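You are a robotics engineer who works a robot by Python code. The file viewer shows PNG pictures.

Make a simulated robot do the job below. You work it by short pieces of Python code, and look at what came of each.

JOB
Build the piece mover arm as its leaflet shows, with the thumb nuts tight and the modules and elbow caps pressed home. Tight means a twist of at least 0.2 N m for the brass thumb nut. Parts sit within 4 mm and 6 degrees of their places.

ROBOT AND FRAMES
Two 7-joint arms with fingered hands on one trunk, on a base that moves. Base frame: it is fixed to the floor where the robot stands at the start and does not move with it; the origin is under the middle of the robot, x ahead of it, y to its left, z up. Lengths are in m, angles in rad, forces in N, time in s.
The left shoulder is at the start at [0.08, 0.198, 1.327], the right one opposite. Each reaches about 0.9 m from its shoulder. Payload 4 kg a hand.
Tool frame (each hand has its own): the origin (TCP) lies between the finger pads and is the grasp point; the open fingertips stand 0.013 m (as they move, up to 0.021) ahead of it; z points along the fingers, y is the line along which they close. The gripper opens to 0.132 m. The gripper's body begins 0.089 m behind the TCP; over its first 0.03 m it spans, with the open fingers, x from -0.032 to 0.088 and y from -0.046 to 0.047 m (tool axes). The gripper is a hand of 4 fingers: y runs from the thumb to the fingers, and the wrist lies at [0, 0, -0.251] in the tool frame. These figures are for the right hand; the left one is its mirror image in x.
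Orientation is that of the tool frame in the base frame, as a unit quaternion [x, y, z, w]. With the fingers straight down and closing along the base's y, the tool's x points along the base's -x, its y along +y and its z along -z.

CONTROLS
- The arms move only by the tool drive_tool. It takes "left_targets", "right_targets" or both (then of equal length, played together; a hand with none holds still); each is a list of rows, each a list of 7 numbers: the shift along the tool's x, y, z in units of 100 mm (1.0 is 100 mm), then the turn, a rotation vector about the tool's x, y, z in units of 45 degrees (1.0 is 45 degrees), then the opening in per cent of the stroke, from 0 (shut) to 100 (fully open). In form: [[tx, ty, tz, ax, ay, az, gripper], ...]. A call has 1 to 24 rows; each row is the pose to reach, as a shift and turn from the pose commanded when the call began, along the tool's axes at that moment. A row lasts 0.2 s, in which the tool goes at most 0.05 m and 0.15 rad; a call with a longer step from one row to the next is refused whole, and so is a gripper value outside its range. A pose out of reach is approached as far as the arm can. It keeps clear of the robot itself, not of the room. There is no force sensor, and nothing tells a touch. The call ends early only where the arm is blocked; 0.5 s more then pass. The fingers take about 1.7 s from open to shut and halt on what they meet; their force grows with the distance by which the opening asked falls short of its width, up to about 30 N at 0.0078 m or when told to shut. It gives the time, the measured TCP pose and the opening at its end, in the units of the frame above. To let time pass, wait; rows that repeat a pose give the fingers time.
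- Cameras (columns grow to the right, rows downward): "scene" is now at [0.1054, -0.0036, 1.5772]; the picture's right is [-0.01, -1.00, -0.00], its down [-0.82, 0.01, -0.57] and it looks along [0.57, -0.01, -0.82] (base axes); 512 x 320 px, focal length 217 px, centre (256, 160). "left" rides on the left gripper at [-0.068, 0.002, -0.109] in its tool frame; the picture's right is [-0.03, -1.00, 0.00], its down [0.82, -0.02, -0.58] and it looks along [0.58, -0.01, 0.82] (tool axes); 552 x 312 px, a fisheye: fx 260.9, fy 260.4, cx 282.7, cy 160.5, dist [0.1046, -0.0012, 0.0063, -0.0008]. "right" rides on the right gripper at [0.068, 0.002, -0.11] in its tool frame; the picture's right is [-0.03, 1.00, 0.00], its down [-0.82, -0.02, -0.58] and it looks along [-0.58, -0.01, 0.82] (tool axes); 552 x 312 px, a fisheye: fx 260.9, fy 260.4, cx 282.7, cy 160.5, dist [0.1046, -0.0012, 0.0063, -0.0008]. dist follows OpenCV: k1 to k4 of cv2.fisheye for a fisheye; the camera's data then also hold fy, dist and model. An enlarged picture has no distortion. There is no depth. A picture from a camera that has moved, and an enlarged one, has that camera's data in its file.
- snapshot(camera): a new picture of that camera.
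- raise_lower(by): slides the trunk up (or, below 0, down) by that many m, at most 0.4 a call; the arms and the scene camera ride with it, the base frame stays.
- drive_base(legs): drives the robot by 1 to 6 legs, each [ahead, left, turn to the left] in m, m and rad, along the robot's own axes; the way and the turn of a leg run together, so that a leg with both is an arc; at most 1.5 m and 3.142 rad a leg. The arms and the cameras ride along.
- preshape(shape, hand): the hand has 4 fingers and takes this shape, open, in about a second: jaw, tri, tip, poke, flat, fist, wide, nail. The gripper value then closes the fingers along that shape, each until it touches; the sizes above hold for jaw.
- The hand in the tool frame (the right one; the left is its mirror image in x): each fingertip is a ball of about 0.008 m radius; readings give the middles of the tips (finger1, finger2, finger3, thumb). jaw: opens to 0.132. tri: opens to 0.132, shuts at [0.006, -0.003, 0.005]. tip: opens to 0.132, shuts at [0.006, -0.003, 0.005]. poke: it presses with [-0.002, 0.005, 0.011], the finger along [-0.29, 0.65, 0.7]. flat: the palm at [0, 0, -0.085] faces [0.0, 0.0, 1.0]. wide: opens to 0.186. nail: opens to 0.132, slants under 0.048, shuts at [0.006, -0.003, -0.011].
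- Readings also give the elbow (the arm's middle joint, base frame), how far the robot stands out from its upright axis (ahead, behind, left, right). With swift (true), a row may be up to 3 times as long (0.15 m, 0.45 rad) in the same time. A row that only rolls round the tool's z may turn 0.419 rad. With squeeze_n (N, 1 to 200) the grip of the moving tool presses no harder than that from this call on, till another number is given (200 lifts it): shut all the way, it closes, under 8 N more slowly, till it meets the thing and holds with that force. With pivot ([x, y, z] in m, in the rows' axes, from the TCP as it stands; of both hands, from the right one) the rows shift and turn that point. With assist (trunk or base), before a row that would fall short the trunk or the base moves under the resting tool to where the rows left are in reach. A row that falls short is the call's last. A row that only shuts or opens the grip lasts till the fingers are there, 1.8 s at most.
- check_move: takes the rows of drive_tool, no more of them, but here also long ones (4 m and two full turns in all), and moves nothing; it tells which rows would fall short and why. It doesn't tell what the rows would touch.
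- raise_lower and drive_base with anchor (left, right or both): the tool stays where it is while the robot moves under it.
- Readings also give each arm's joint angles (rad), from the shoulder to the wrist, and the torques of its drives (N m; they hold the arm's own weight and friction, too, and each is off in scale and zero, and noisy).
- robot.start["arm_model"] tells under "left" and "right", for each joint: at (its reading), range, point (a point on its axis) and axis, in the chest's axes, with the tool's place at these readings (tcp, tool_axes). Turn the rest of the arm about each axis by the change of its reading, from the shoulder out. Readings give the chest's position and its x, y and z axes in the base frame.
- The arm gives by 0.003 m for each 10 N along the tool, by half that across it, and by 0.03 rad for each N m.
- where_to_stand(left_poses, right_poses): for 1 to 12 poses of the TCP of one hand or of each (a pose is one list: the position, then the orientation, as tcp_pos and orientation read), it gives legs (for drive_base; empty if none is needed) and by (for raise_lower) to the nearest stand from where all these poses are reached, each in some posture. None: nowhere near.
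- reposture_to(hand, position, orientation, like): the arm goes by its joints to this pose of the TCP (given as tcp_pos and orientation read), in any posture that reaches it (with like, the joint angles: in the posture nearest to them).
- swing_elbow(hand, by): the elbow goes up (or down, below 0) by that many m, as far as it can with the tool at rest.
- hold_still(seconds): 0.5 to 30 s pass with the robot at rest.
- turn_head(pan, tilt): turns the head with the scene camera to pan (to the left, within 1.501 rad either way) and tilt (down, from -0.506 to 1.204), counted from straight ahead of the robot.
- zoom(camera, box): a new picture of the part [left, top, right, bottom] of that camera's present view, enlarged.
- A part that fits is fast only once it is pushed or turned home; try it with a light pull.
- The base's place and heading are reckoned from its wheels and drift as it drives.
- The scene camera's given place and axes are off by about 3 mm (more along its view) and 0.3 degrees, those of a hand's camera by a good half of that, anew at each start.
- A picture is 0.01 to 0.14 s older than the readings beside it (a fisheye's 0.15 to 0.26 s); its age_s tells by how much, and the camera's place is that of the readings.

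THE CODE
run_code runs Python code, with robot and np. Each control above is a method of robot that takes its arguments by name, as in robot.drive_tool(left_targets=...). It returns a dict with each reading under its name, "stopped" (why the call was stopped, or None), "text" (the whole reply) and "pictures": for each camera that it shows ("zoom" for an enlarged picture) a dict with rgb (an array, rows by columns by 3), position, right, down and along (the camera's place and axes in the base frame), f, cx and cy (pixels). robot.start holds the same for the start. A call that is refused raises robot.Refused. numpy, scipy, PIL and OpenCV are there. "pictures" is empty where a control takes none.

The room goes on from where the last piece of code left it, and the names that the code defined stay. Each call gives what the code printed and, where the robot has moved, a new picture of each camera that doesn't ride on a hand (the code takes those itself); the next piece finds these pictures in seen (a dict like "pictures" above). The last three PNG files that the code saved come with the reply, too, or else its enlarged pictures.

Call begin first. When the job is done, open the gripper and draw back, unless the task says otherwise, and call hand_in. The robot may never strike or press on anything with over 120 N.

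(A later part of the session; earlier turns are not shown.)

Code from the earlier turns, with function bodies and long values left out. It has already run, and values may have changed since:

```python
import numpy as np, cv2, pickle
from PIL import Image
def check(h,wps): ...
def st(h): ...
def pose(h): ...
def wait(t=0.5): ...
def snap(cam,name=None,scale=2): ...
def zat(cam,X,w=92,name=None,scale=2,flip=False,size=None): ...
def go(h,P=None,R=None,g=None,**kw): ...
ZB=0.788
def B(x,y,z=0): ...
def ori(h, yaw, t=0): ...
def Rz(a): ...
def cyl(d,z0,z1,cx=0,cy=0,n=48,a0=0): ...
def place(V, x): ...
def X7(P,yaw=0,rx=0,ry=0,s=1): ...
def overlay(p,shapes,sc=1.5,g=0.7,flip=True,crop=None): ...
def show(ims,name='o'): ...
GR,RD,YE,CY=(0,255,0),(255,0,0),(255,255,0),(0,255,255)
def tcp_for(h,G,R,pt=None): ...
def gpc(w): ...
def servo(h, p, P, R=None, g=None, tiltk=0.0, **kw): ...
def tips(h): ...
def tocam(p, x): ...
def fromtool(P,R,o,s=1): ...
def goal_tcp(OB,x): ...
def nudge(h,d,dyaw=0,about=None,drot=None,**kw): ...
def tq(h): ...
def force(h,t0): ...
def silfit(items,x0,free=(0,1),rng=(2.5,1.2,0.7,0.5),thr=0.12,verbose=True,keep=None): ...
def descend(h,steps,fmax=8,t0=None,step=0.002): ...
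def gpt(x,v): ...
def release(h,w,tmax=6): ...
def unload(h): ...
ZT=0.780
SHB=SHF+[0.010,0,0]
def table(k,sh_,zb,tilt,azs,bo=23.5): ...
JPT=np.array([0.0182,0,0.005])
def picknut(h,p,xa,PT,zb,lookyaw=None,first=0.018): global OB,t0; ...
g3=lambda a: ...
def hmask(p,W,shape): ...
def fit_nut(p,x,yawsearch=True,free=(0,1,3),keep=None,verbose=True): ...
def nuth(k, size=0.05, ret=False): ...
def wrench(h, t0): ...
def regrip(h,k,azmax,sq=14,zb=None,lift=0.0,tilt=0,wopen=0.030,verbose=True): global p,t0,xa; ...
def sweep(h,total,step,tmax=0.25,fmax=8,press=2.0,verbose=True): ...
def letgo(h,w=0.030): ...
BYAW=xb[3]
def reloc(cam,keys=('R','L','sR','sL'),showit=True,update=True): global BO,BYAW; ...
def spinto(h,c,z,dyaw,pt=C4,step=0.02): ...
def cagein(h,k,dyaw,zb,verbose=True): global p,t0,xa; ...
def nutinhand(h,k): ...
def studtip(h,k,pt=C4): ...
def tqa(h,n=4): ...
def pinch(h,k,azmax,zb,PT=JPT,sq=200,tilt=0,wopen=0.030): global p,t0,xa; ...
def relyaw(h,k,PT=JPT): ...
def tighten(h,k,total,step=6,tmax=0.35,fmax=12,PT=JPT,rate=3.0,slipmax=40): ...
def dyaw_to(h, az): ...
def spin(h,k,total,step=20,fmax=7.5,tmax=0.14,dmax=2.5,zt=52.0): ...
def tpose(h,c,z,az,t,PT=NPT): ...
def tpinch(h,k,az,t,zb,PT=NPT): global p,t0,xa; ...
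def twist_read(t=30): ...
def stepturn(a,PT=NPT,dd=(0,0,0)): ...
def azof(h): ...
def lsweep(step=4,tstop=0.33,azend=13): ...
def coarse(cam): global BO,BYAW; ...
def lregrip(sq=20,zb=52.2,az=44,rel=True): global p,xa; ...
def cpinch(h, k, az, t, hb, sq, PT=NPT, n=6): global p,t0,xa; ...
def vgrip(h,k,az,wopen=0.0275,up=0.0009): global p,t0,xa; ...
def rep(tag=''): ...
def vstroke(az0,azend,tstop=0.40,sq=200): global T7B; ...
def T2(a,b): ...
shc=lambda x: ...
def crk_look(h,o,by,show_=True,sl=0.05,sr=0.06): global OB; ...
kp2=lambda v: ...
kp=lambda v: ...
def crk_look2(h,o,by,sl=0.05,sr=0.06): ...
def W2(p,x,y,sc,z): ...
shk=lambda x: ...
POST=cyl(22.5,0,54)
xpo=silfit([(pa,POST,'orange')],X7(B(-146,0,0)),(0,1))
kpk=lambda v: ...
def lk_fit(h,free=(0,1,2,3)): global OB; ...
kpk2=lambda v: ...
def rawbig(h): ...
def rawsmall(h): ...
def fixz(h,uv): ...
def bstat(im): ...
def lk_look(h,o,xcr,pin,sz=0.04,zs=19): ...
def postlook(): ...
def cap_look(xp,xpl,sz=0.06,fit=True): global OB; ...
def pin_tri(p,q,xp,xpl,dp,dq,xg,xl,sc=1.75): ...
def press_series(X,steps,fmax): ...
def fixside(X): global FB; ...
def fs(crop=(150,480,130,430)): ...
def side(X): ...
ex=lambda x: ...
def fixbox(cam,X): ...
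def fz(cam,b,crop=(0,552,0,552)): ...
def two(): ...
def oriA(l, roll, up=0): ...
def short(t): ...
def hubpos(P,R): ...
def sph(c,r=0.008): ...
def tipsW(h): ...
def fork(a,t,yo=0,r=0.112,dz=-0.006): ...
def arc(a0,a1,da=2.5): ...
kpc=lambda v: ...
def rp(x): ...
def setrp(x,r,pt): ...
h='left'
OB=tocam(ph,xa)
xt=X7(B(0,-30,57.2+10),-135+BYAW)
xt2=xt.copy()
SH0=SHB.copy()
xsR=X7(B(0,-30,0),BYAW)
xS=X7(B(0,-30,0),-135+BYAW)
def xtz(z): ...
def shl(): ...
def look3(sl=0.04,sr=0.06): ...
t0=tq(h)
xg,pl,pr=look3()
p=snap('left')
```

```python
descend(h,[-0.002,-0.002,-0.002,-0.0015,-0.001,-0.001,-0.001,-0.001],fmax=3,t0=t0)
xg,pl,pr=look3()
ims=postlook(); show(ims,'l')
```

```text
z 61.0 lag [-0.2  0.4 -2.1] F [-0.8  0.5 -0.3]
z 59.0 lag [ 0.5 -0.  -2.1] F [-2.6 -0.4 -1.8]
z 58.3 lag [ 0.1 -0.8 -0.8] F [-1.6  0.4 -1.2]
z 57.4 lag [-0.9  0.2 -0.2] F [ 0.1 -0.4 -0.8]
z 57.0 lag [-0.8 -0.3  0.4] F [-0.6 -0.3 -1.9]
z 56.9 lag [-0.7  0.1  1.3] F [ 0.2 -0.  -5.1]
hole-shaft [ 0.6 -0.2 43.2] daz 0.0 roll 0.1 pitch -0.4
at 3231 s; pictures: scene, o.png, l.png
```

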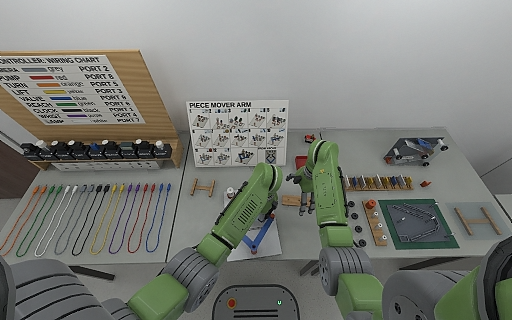

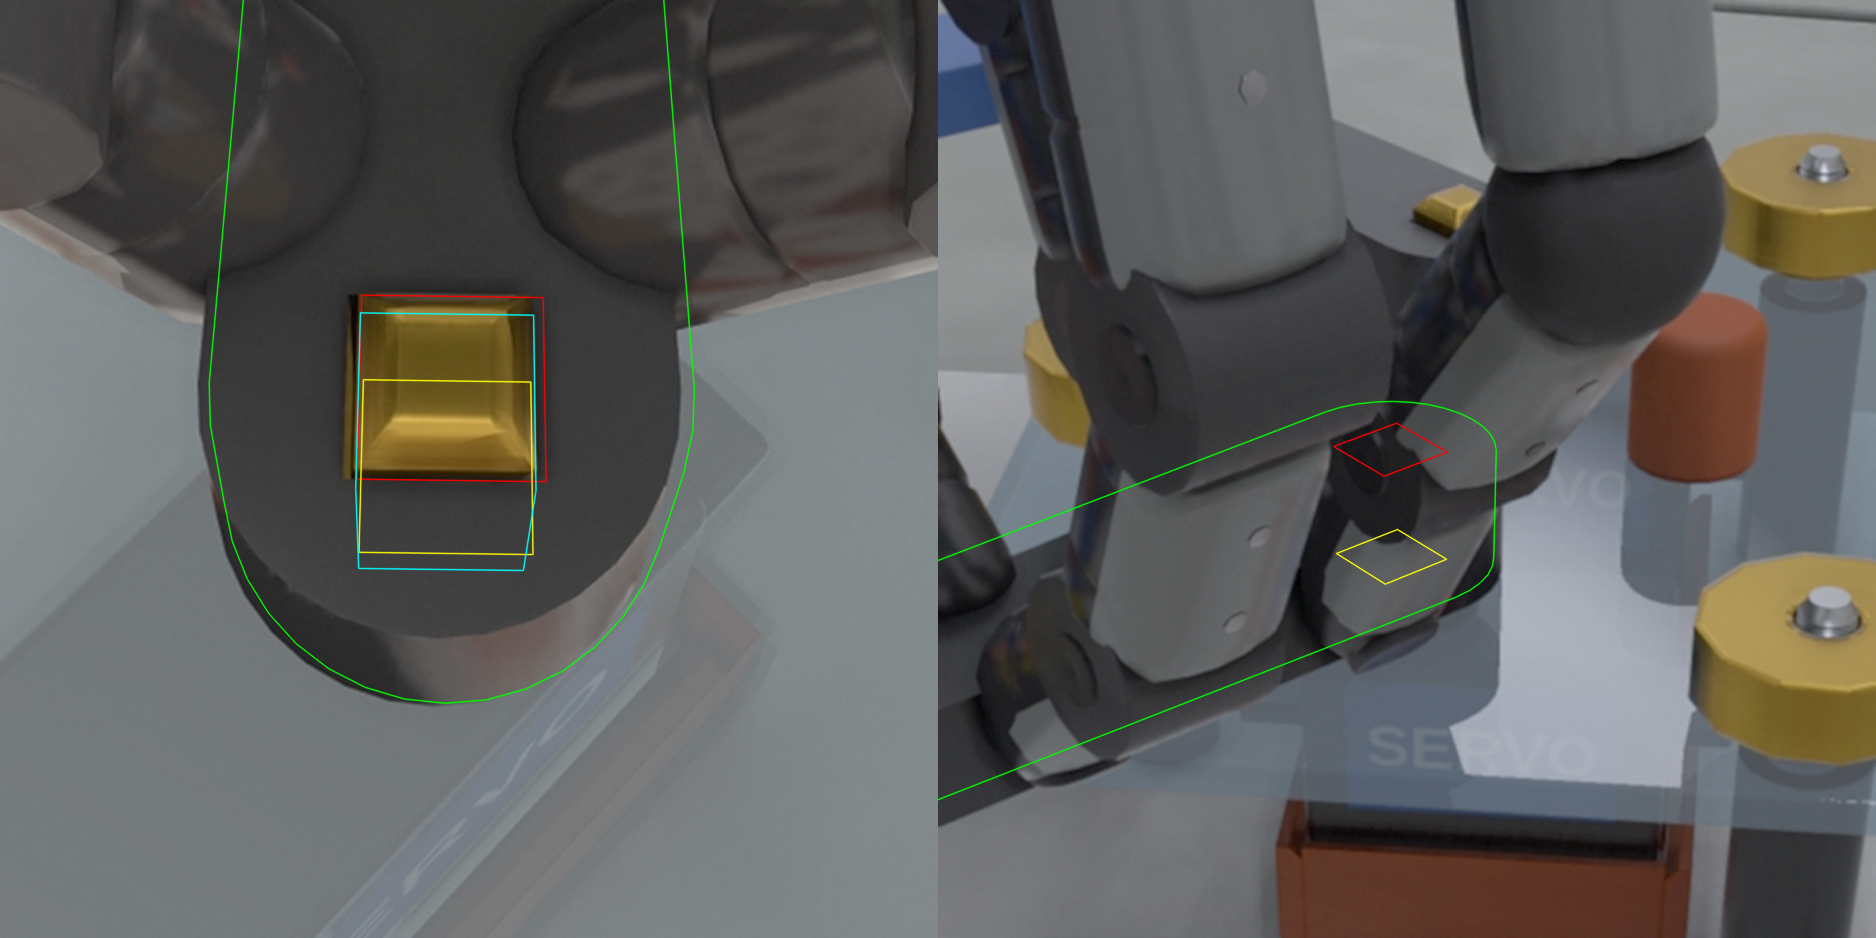

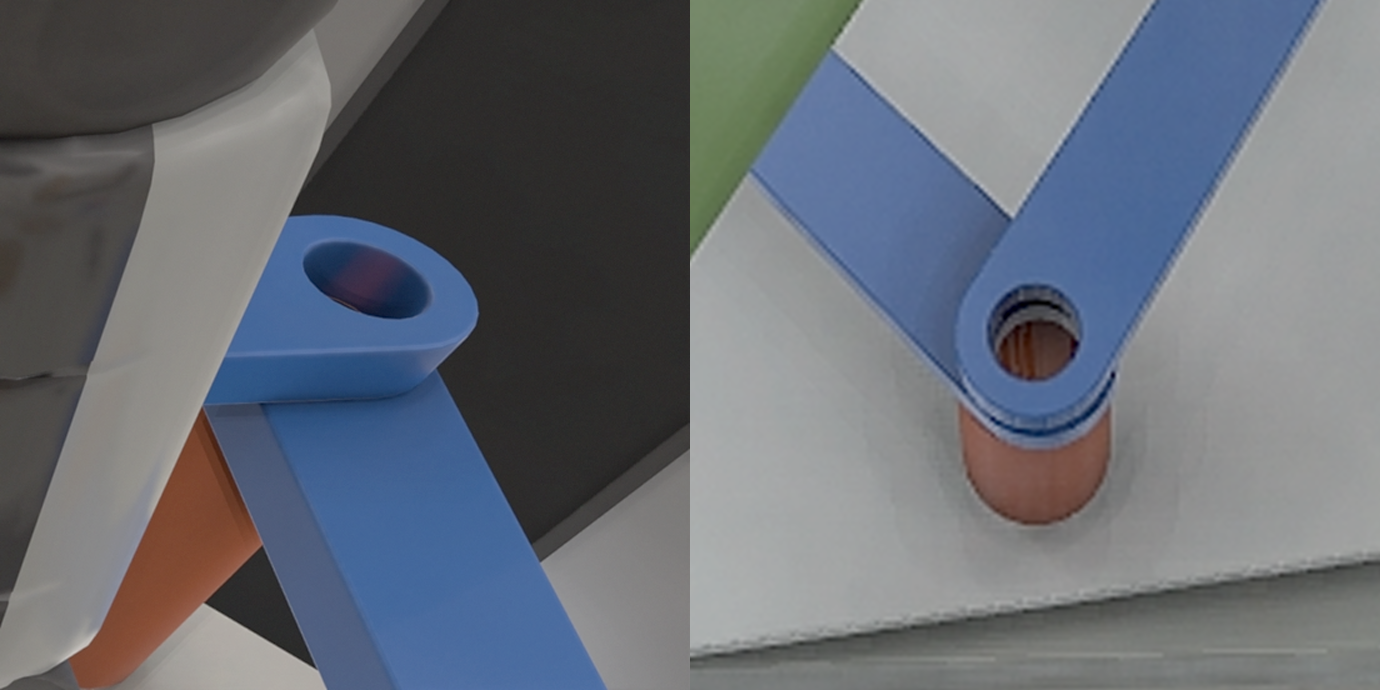

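```python
print(tips(h)); unload(h); wait(); print(tips(h),force(h,t0).round(1))
go(h,g=gpc(0.020),squeeze_n=8); wait(1.0); print(tips(h),force(h,t0).round(1))
release(h,0.026); print(force(h,t0).round(1))
xg,pl,pr=look3(sl=0.07)
show(postlook(),'l')
```

```text
[[-17.8, 11.0, 3.9], [18.1, 11.1, 3.3], [17.8, -10.7, 3.0], [-18.4, -10.4, 5.2]]
[[-17.8, 11.0, 3.9], [18.1, 11.1, 3.3], [17.8, -10.7, 3.0], [-18.4, -10.4, 5.2]] [-0.1 -1.1 -3.4]
[[-18.0, 18.5, 4.4], [18.7, 17.2, 5.2], [18.2, -17.5, 4.5], [-17.6, -17.0, 5.6]] [-0.2  0.1 -2.5]
released after 0 [[-18.2, 21.1, 5.4], [17.9, 21.1, 5.1], [18.1, -21.4, 5.6], [-17.8, -20.9, 4.2]]
[-0.2 -0.1 -3. ]
hole-shaft [ 0.6 -0.4 42.8] daz -0.0 roll 0.1 pitch -0.2
at 3236 s; pictures: scene, o.png, l.png
```

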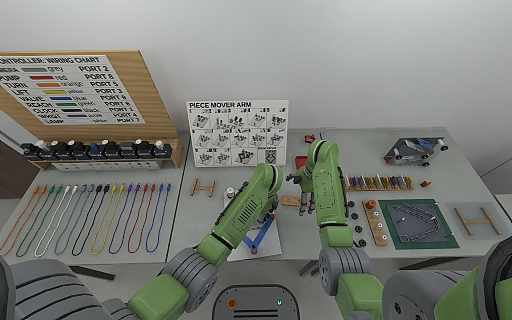

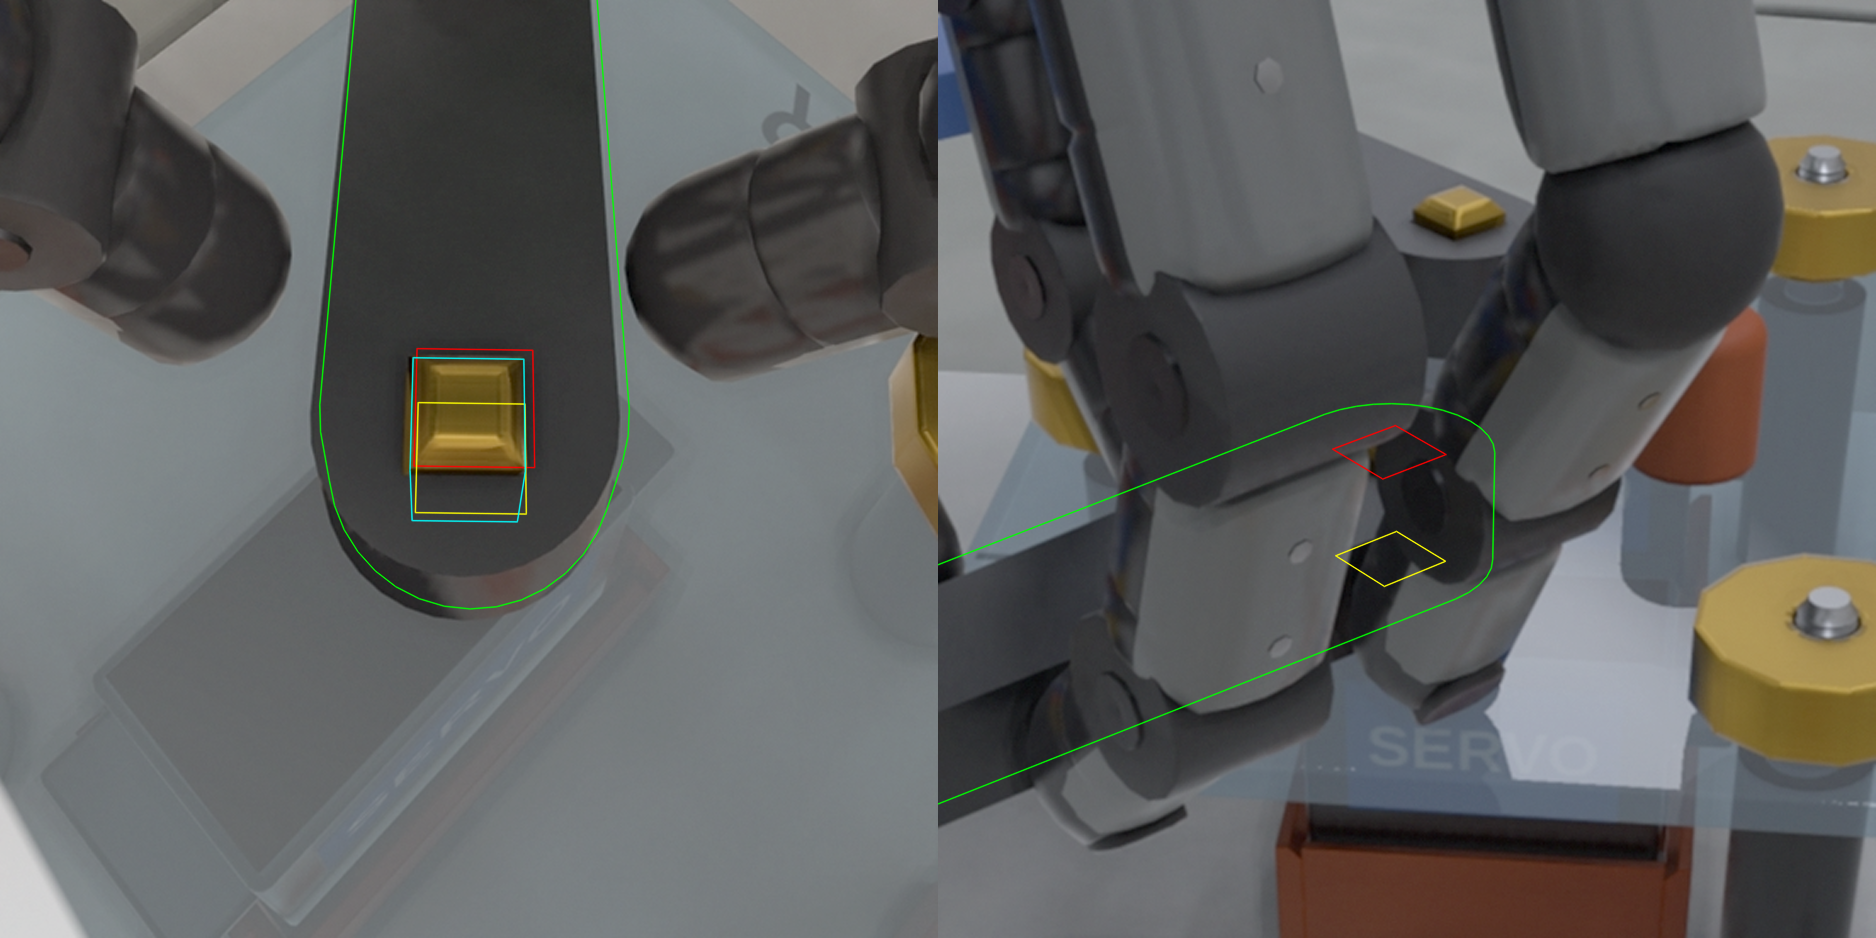

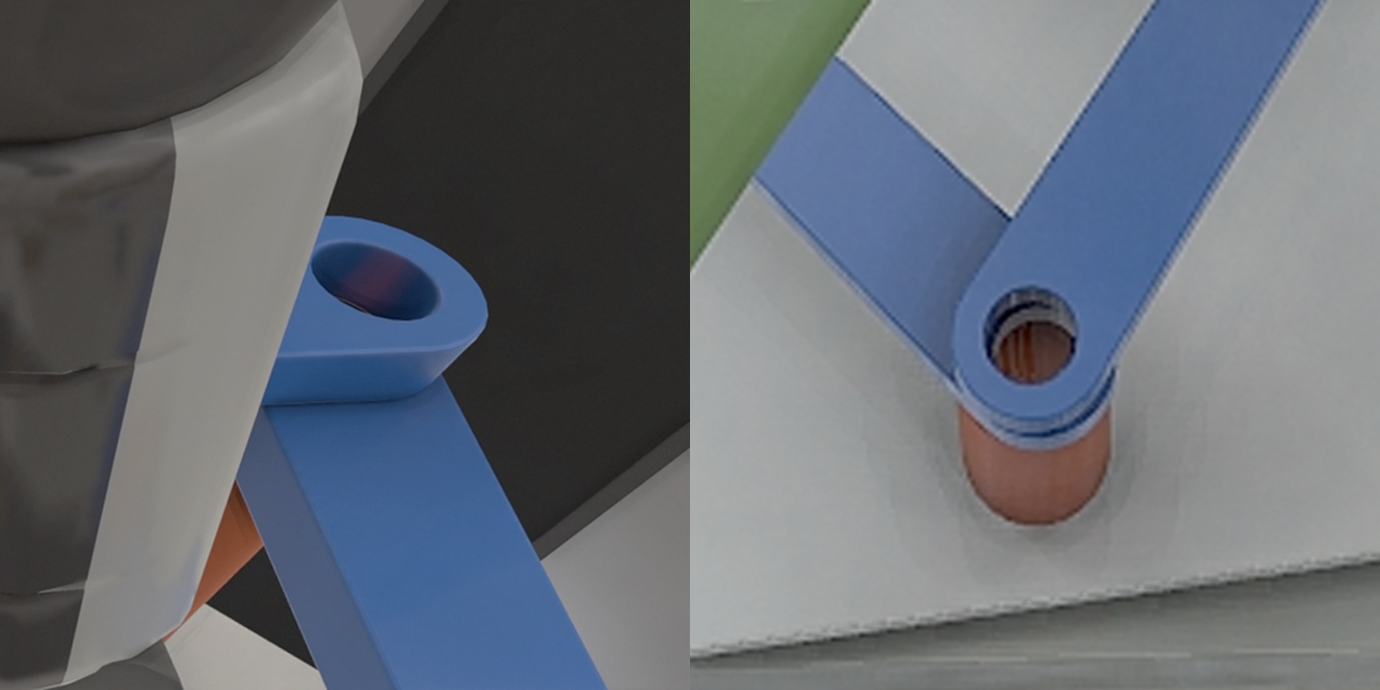

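```python
nudge(h,[0,0,0.006],step=0.002); nudge(h,Rz(xS[3]).apply([-0.002,0,0.012]),step=0.003); nudge(h,Rz(xS[3]).apply([-0.002,0,0.04]),step=0.008); wait()
go(h,g=100); wait()
pl=zat('left',B(-20,-40,55),size=0.16); pr=zat('right',B(-10,-20,52),size=0.13)
show([overlay(pl,[],1.7),overlay(pr,[],1.7)],'o'); show(postlook(),'l')
```

```text
at 3243 s; pictures: scene, o.png, l.png
```

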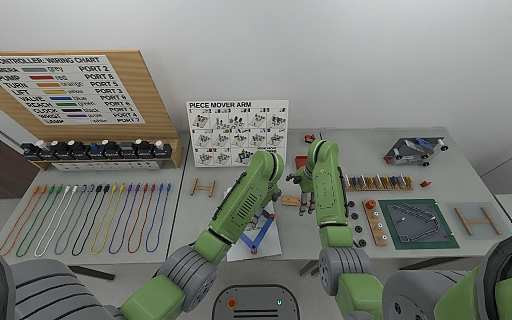

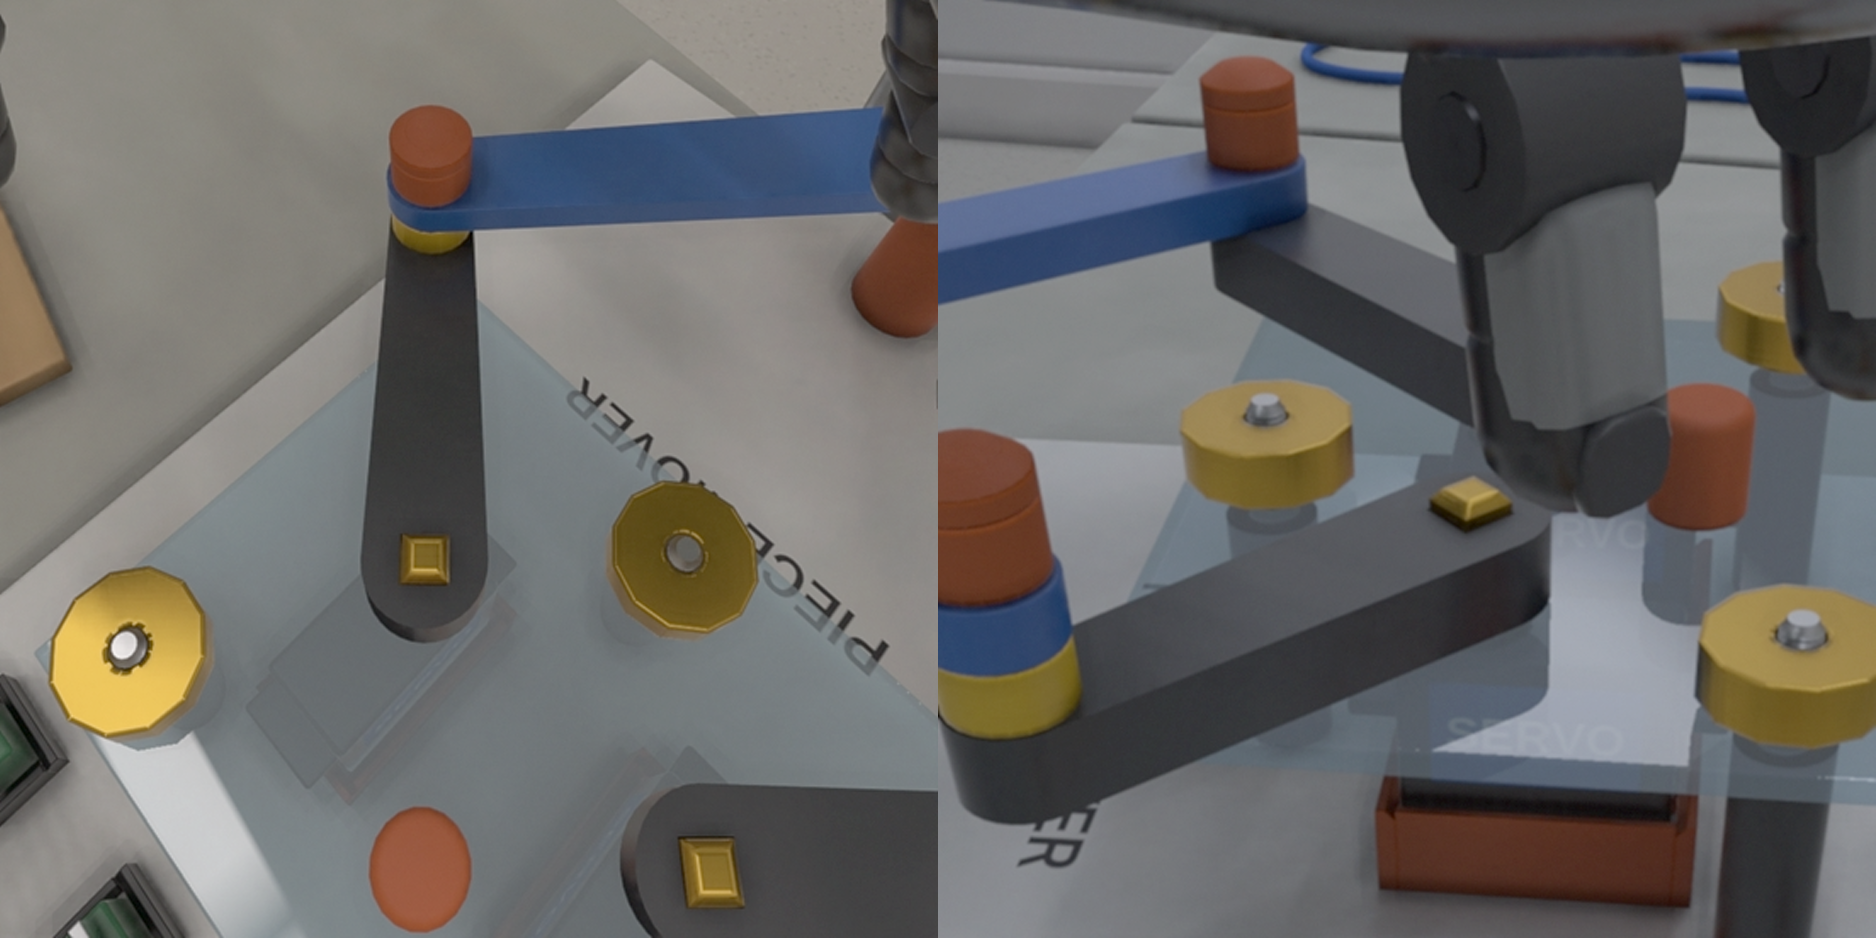

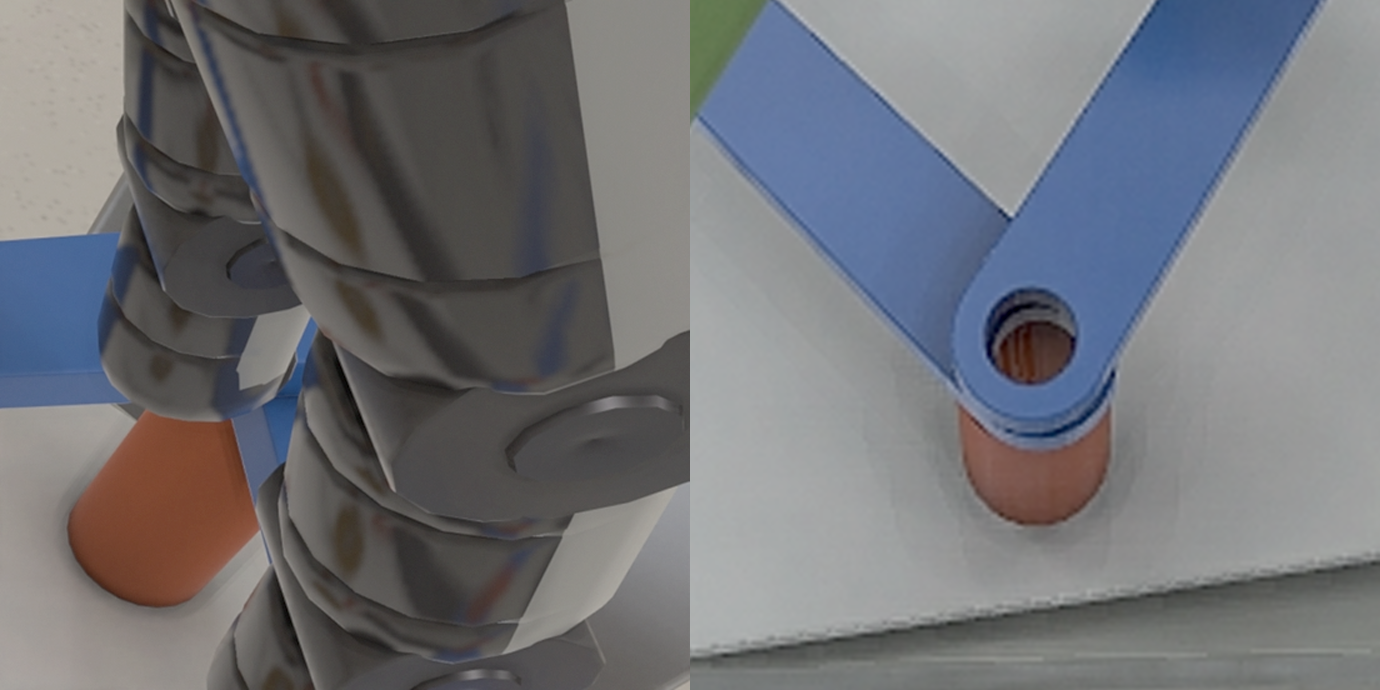

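```python
wl=[(np.array([0.44,0.04,0.96]),ori('left',-100,4)),(np.array([0.385,0.096,0.931]),ori('left',-72,8))]
c=short(check('left',wl)); print(c)
if c=='OK':
    for w in wl: go('left',*w,step=0.015,astep=0.1)
SP=np.array([0.536,-0.2826,ZT])
h='right'
for yw in (60,40,20,0):
    Rg=ori(h,yw,0); Pg=tcp_for(h,SP+[0,0,0.058],Rg,JPT); Pp=tcp_for(h,xpo[:3]+[0,0,0.08],Rg,JPT)
    print(yw,short(check(h,[(np.array([0.53,-0.19,0.93]),ori(h,80,5)),(Pg+[0,0,0.07],Rg),(Pg,Rg),(Pg+[0,0,0.11],Rg),(Pp+[0,0,0.08],Rg),(Pp,Rg)])))
st('left')
```

```text
OK
60 OK
40 OK
20 OK
0 OK
left t=3247.1 [0.3842 0.0962 0.9316] z [ 0.0463 -0.14   -0.9891] yaw 107.7 w 0.1317 q [-0.29  -0.763  0.908  1.789  2.398  2.342 -0.232]
at 3247 s; pictures: scene
```

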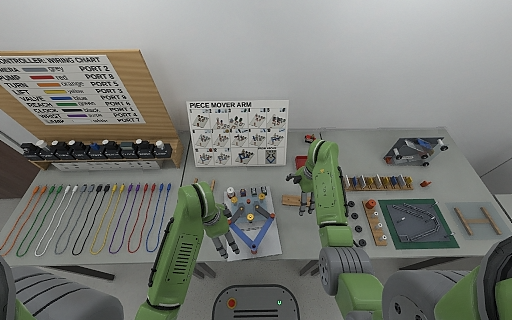

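```python
Rg=ori(h,10,0); Pg=tcp_for(h,SP+[0,0,0.058],Rg,JPT)
go(h,[0.53,-0.19,0.93],ori(h,80,5),step=0.02); go(h,Pg+[-0.075,0,0.045],Rg,step=0.025); wait()
pa=zat(h,SP+[0,0,0.04],size=0.09)
go(h,Pg+[0,0,0.045],Rg,step=0.02); wait(); pb=zat(h,SP+[0,0,0.05],size=0.07); st(h)
HEAD=cyl(20,50,64); SHK=cyl(12,10,50); xsp=X7(SP,10)
show([overlay(q_,[(place(HEAD,xsp),GR),(place(SHK,xsp),CY)],1.7) for q_ in (pa,pb)],'o')
```

```text
right t=3253.3 [ 0.5547 -0.2794  0.888 ] z [-0.002 -0.002 -1.   ] yaw 10.0 w 0.1308 q [ 0.199 -0.009  0.567  1.272  2.286  2.316  0.344]
at 3253 s; pictures: scene, o.png
```

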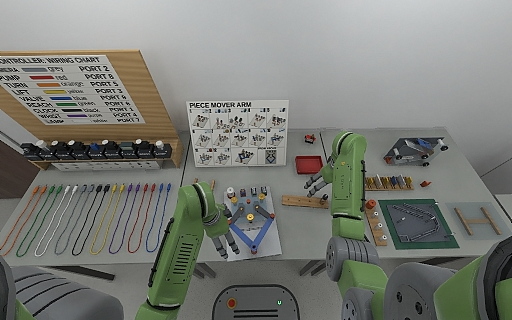

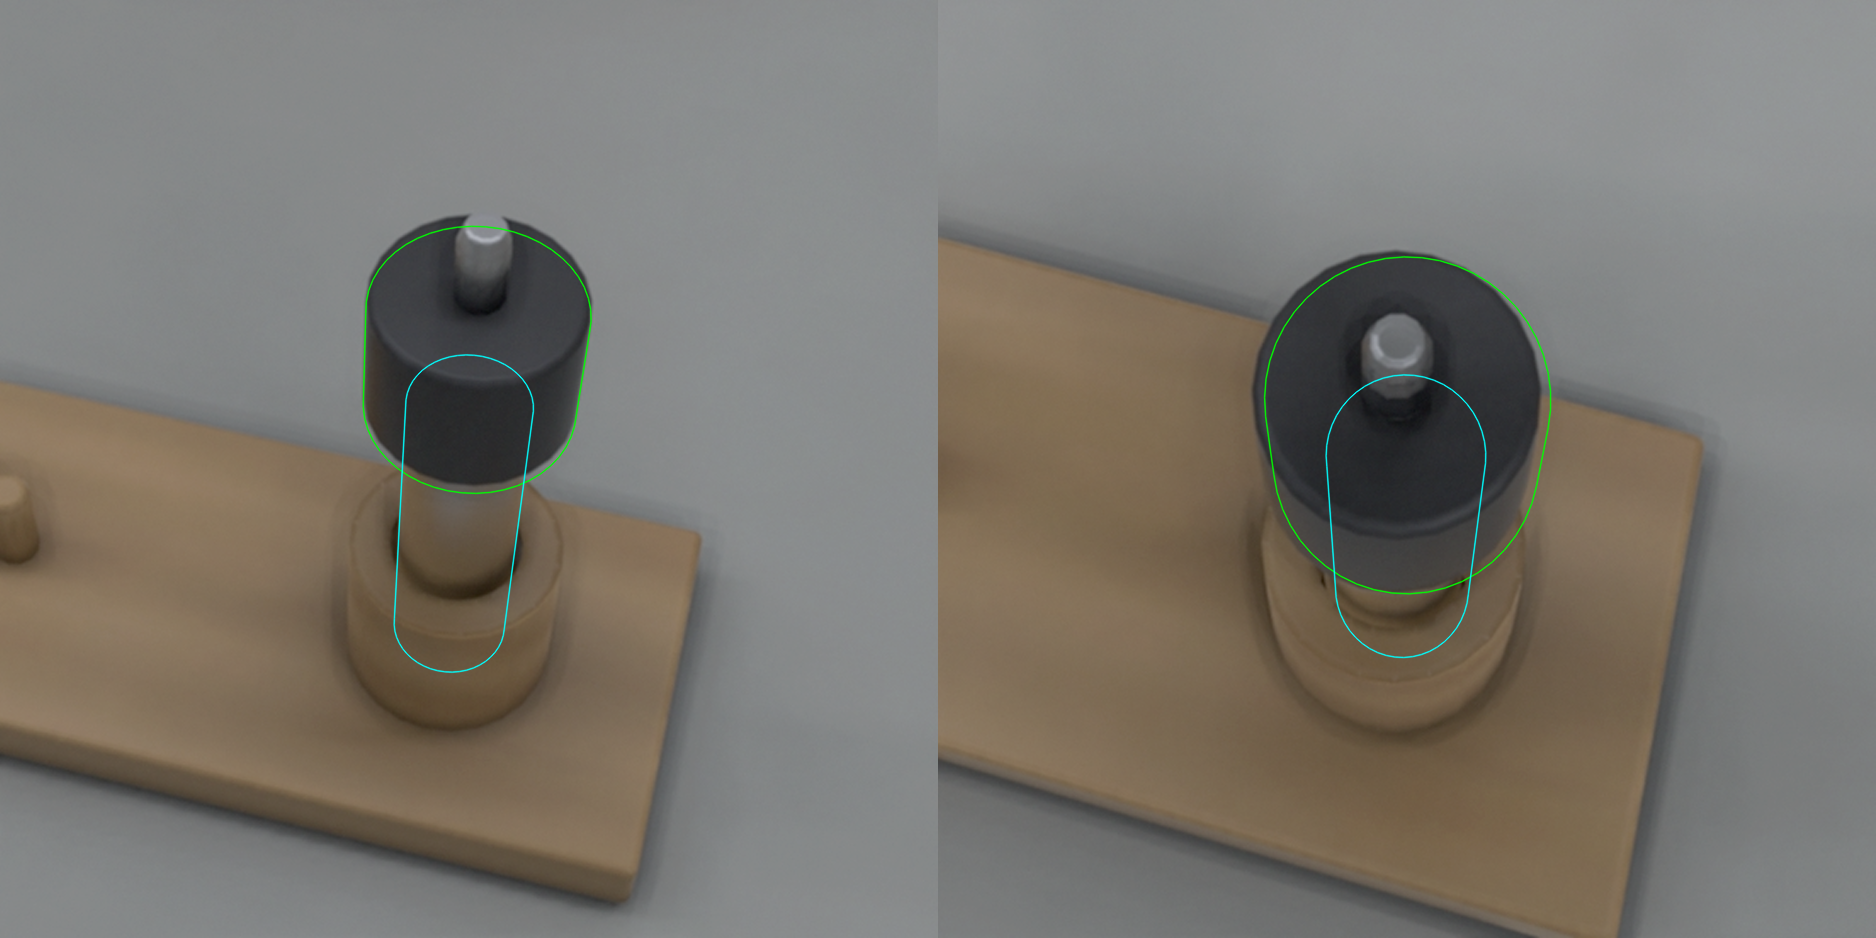

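```python
HEAD=cyl(20,0,14); xsp=X7(SP+[0,0,0.051],10)
xsp=silfit([(pa,HEAD,'dark'),(pb,HEAD,'dark',1,lambda v:v[2]>10)],xsp,(0,1,2))
xsp=silfit([(pb,HEAD,'dark',1,lambda v:v[2]>10)],xsp,(0,1))
Pg=tcp_for(h,xsp[:3]+[0,0,0.0085],Rg,JPT)
servo(h,pb,Pg+[0,0,0.018],Rg,g=gpc(0.034),step=0.01); wait(1.0); nudge(h,[0,0,-0.018],step=0.005); wait()
p=zat(h,xsp[:3]+[0,0,0.007],size=0.06); x2=silfit([(p,HEAD,'dark',1,lambda v:v[2]>10)],xsp,(0,1)); print('head in tool',(tocam(p,x2)[0]*1000).round(1),tips(h))
show([overlay(p,[(place(HEAD,x2),GR)]+[(sph(t),CY) for t in tipsW(h)],1.7)],'o')
```

```text
fit [ 535.8 -282.5  831.6] ang [10.  0.  0.] s 1.000 d [-0.2  0.1  0.6] n 99/150 med 0.07
fit [ 535.7 -281.8  831.6] ang [10.  0.  0.] s 1.000 d [-0.2  0.7  0. ] n 58/58 med 0.02
fit [ 536.1 -281.9  831.6] ang [10.  0.  0.] s 1.000 d [ 0.4 -0.1  0. ] n 58/58 med 0.02
head in tool [17.9  0.3 13.6] [[17.8, 24.7, 5.0], [-18.0, 24.2, 4.9], [-17.8, -24.8, 4.8], [17.8, -25.2, 6.0]]
at 3257 s; pictures: scene, o.png
```

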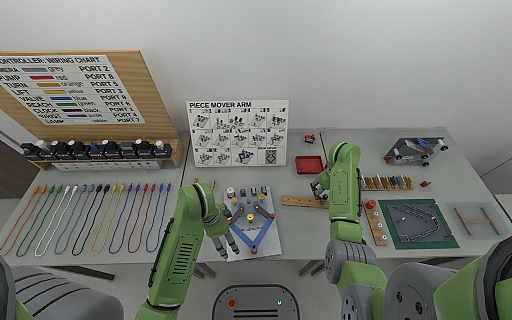

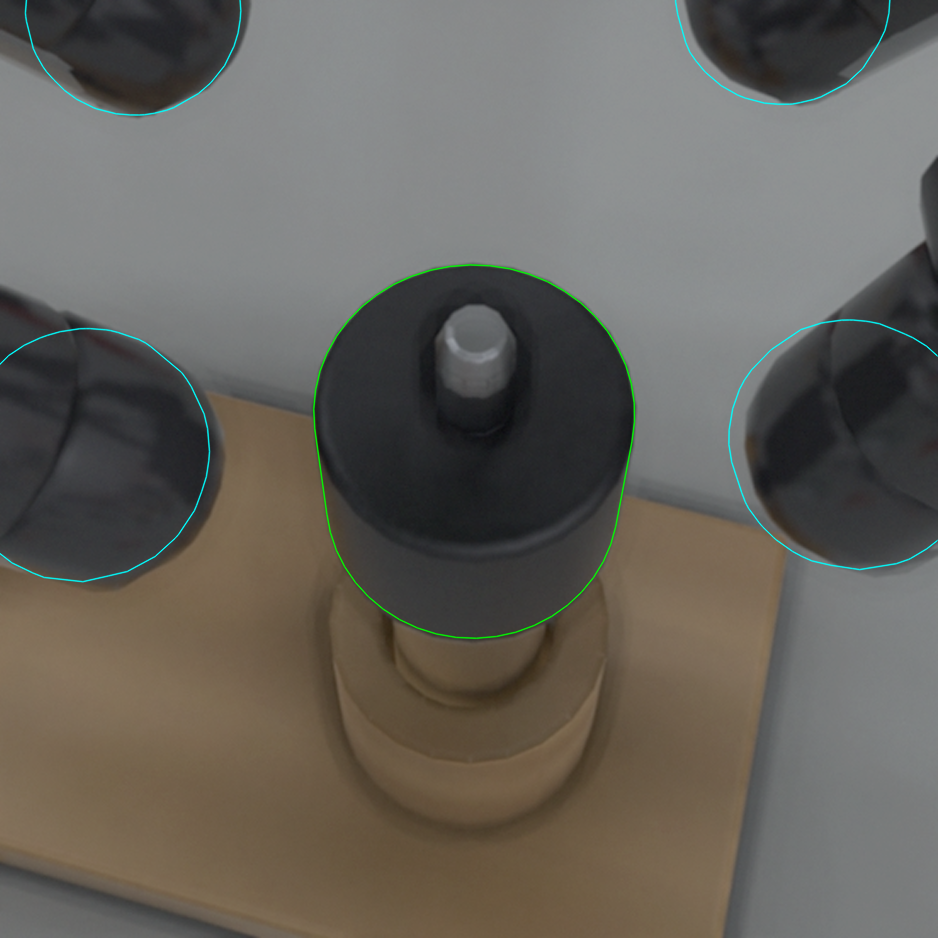

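```python
nudge(h,Rz(10).apply([0,0.0006,0]),step=0.002); wait(); t0=tq(h)
go(h,g=gpc(0.022),squeeze_n=5); wait(0.6); go(h,g=0,squeeze_n=5); wait(1.5); print(tips(h))
go(h,g=0,squeeze_n=9); wait(0.8); print(tips(h),force(h,t0).round(1))
p0=zat(h,xsp[:3]+[0,0,0.007],size=0.06); x2=silfit([(p0,HEAD,'dark',1,lambda v:v[2]>10 and v[0]>6)],xsp,(0,)); print('head in tool',(tocam(p0,x2)[0]*1000).round(1))
nudge(h,[0,0,0.008],step=0.002); wait(); print(force(h,t0).round(1),tips(h))
p=zat(h,xsp[:3]+[0,0,0.015],size=0.06)
show([overlay(p0,[(place(HEAD,x2),GR)],1.7),overlay(p,[(place(HEAD,fromtool(p['P'],p['R'],tocam(p0,x2))),GR)],1.7)],'o')
```

```text
[[18.1, 15.6, 4.3], [-17.7, 6.4, 3.7], [-17.4, -5.3, 4.8], [17.8, -15.0, 5.2]]
[[18.1, 15.6, 4.3], [-18.1, 6.2, 3.8], [-18.2, -5.0, 4.1], [17.8, -15.0, 5.2]] [-0. -0. -0.]
fit [ 536.1 -281.8  831.6] ang [10.  0.  0.] s 1.000 d [0.4 0.  0. ] n 28/28 med 0.03
head in tool [17.5  0.2 13.7]
[-0.1 -0.1 -0.1] [[18.1, 15.6, 4.3], [-18.1, 6.2, 3.8], [-18.2, -5.0, 4.1], [17.8, -15.0, 5.2]]
at 3265 s; pictures: scene, o.png
```

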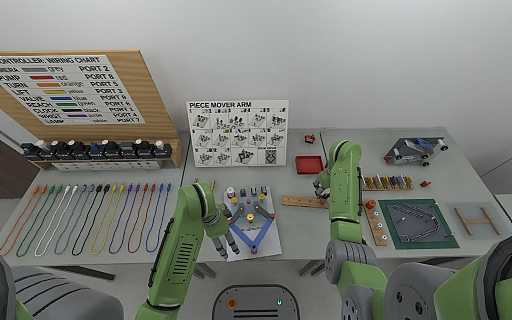

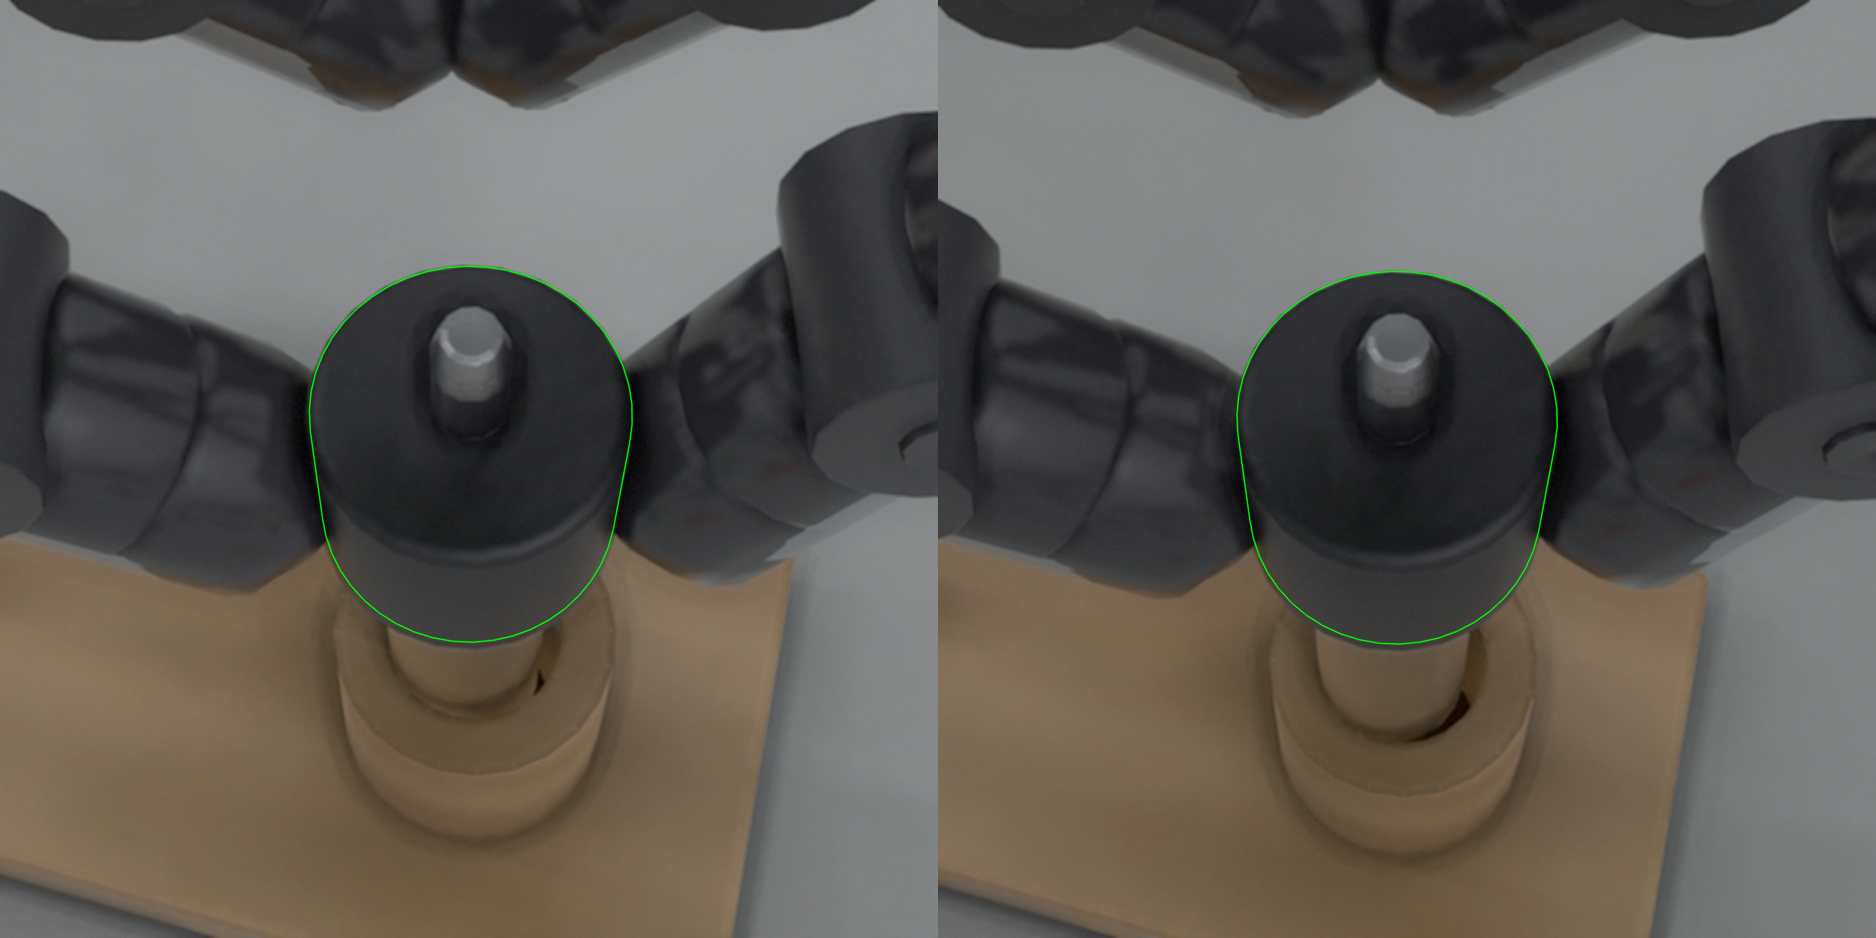

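```python
OB=tocam(p0,x2); OBS=OB
nudge(h,[0,0,0.025],step=0.003); nudge(h,[0,0,0.085],step=0.012); wait(); print(tips(h))
xt=X7(xpo[:3]+[0,0,0.070+0.041+0.035],10); Pt,Rt=goal_tcp(OB,xt); print(Pt)
wps=[(np.array([0.45,-0.16,0.965]),Rt),(np.array([Pt[0],Pt[1],0.965]),Rt),(Pt,Rt)]
c=short(check(h,wps)); print(c)
if c=='OK':
    go(h,*wps[0],step=0.015); go(h,*wps[1],step=0.012); go(h,*wps[2],step=0.006); wait(1.0)
st(h); print(tips(h))
p=zat(h,xpo[:3]+[0,0,0.11],size=0.08); q=zat('left',xpo[:3]+[0,0,0.10],size=0.13)
xg=fromtool(p['P'],p['R'],OB); SHK=cyl(12,-41,0)
show([overlay(q_,[(place(HEAD,xg),GR),(place(SHK,xg),CY),(place(POST,xpo),YE)],1.7) for q_ in (p,q)],'o')
```

```text
[[18.1, 15.6, 4.3], [-18.1, 6.2, 3.8], [-18.2, -5.0, 4.1], [17.8, -15.0, 5.2]]
[0.3668 0.0074 0.9477]
OK
right t=3279.0 [0.368  0.0081 0.9476] z [-0.    -0.004 -1.   ] yaw 10.0 w 0.011 q [-0.728 -0.438  0.749  1.714  1.953  2.744  0.935]
[[18.1, 15.6, 4.3], [-18.1, 6.2, 3.8], [-18.2, -5.0, 4.1], [17.8, -15.0, 5.2]]
at 3279 s; pictures: scene, o.png
```

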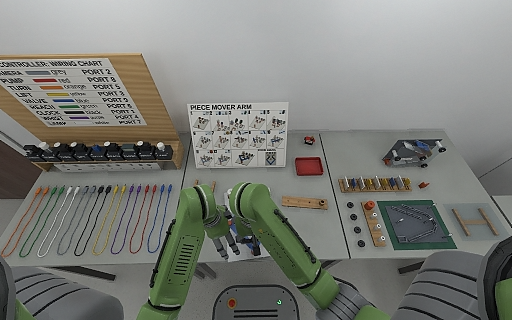

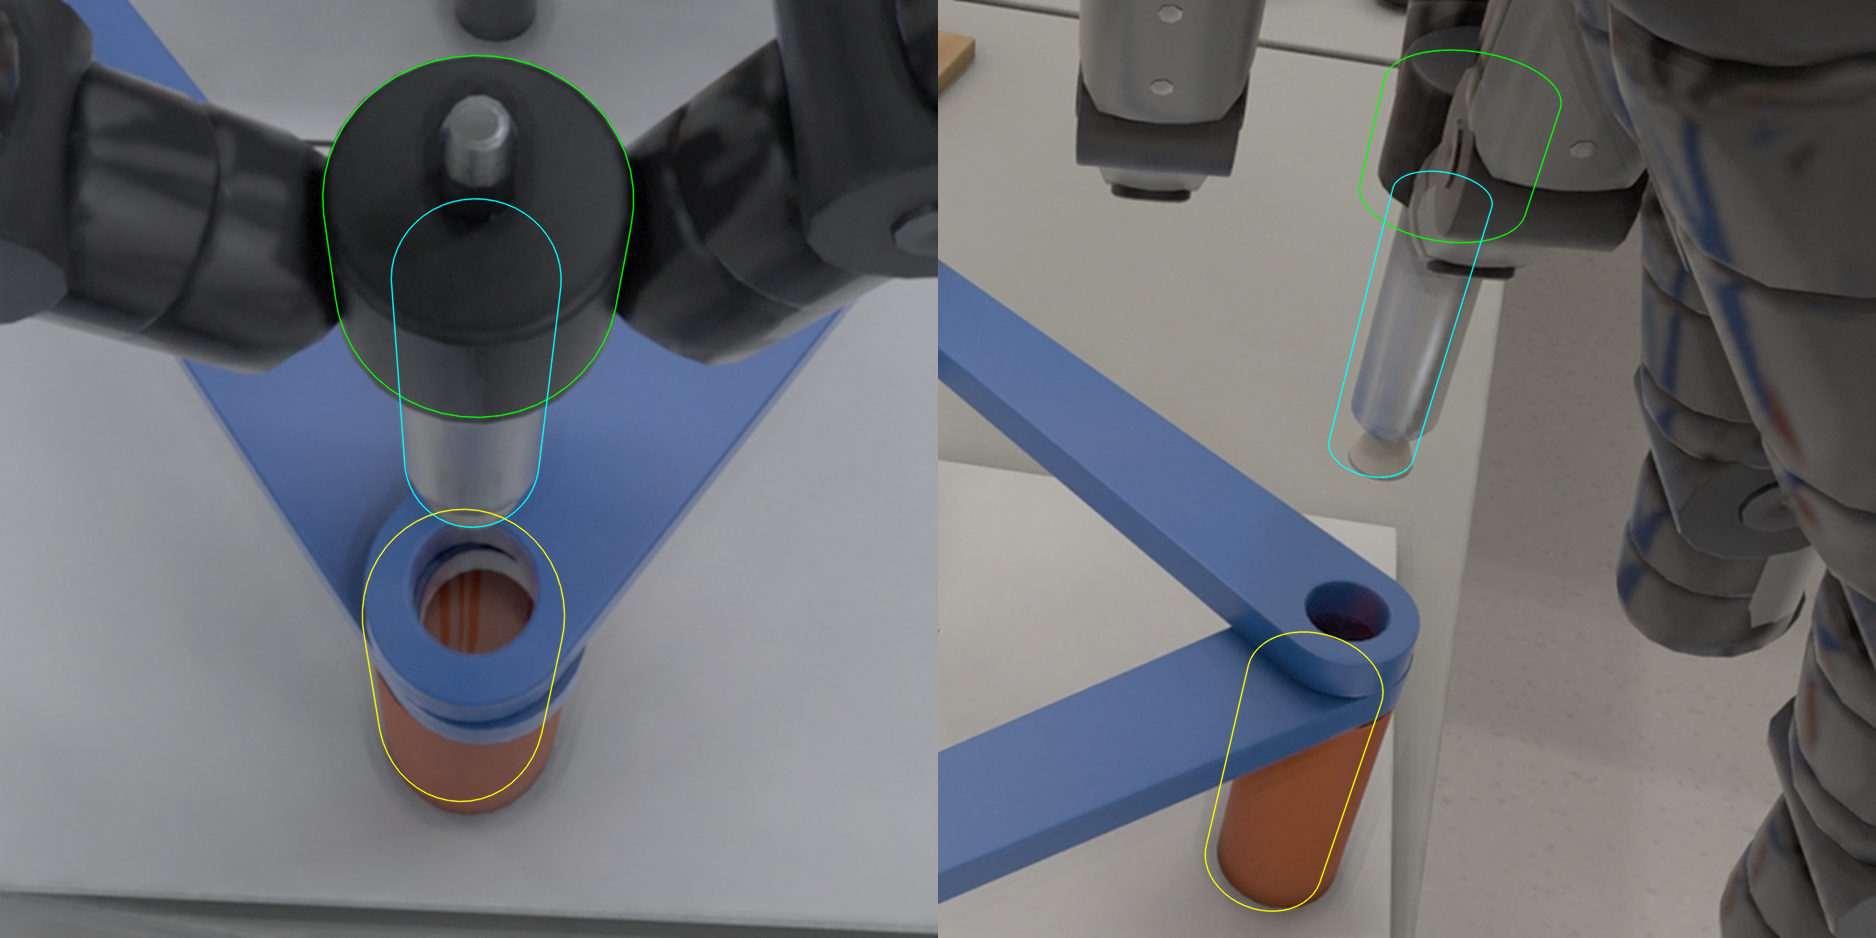

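```python
xpR=silfit([(p,POST,'orange',1,lambda v:v[2]<25)],xpo,(0,1))
xpL=silfit([(q,POST,'orange',1,lambda v:v[2]<35)],xpo,(0,1),rng=(4,2,1,0.5))
xt=X7(xpR[:3]+[0,0.0003,0.070+0.041+0.012],10); Pt,Rt=goal_tcp(OB,xt)
servo(h,p,Pt,Rt,step=0.004); wait(1.0)
def pinlook(sr=0.06,sl=0.075):
    xg=fromtool(*pose(h),OB)
    p=zat(h,(xg[:3]+xpR[:3]+[0,0,0.065])/2,size=sr); q=zat('left',xpL[:3]+[0,0,0.075],size=sl); xg=fromtool(p['P'],p['R'],OB)
    print('head-post',((xg[:3]-xpR[:3])*1000).round(1),xg[4:6].round(1))
    ax=lambda x:[(place(cyl(12,70,100),x),YE),(place(cyl(13.4,69.9,70),x),RD)]
    show([overlay(p,[(place(HEAD,xg),GR),(place(POST,xpR),CY)]+ax(xpR)[1:],1.7),overlay(q,ax(xpL)+[(place(POST,xpL),CY)],1.7)],'o'); return xg,p,q
xg,p,q=pinlook()
```

```text
fit [348.3   3.1 788. ] ang [0. 0. 0.] s 1.000 d [-1.2 -1.4  0. ] n 51/54 med 0.03
fit [347.2   3.2 788. ] ang [0. 0. 0.] s 1.000 d [-2.3 -1.4  0. ] n 86/100 med 0.04
head-post [ -0.7  -0.1 122.4] [-0.2 -0. ]
at 3282 s; pictures: scene, o.png
```

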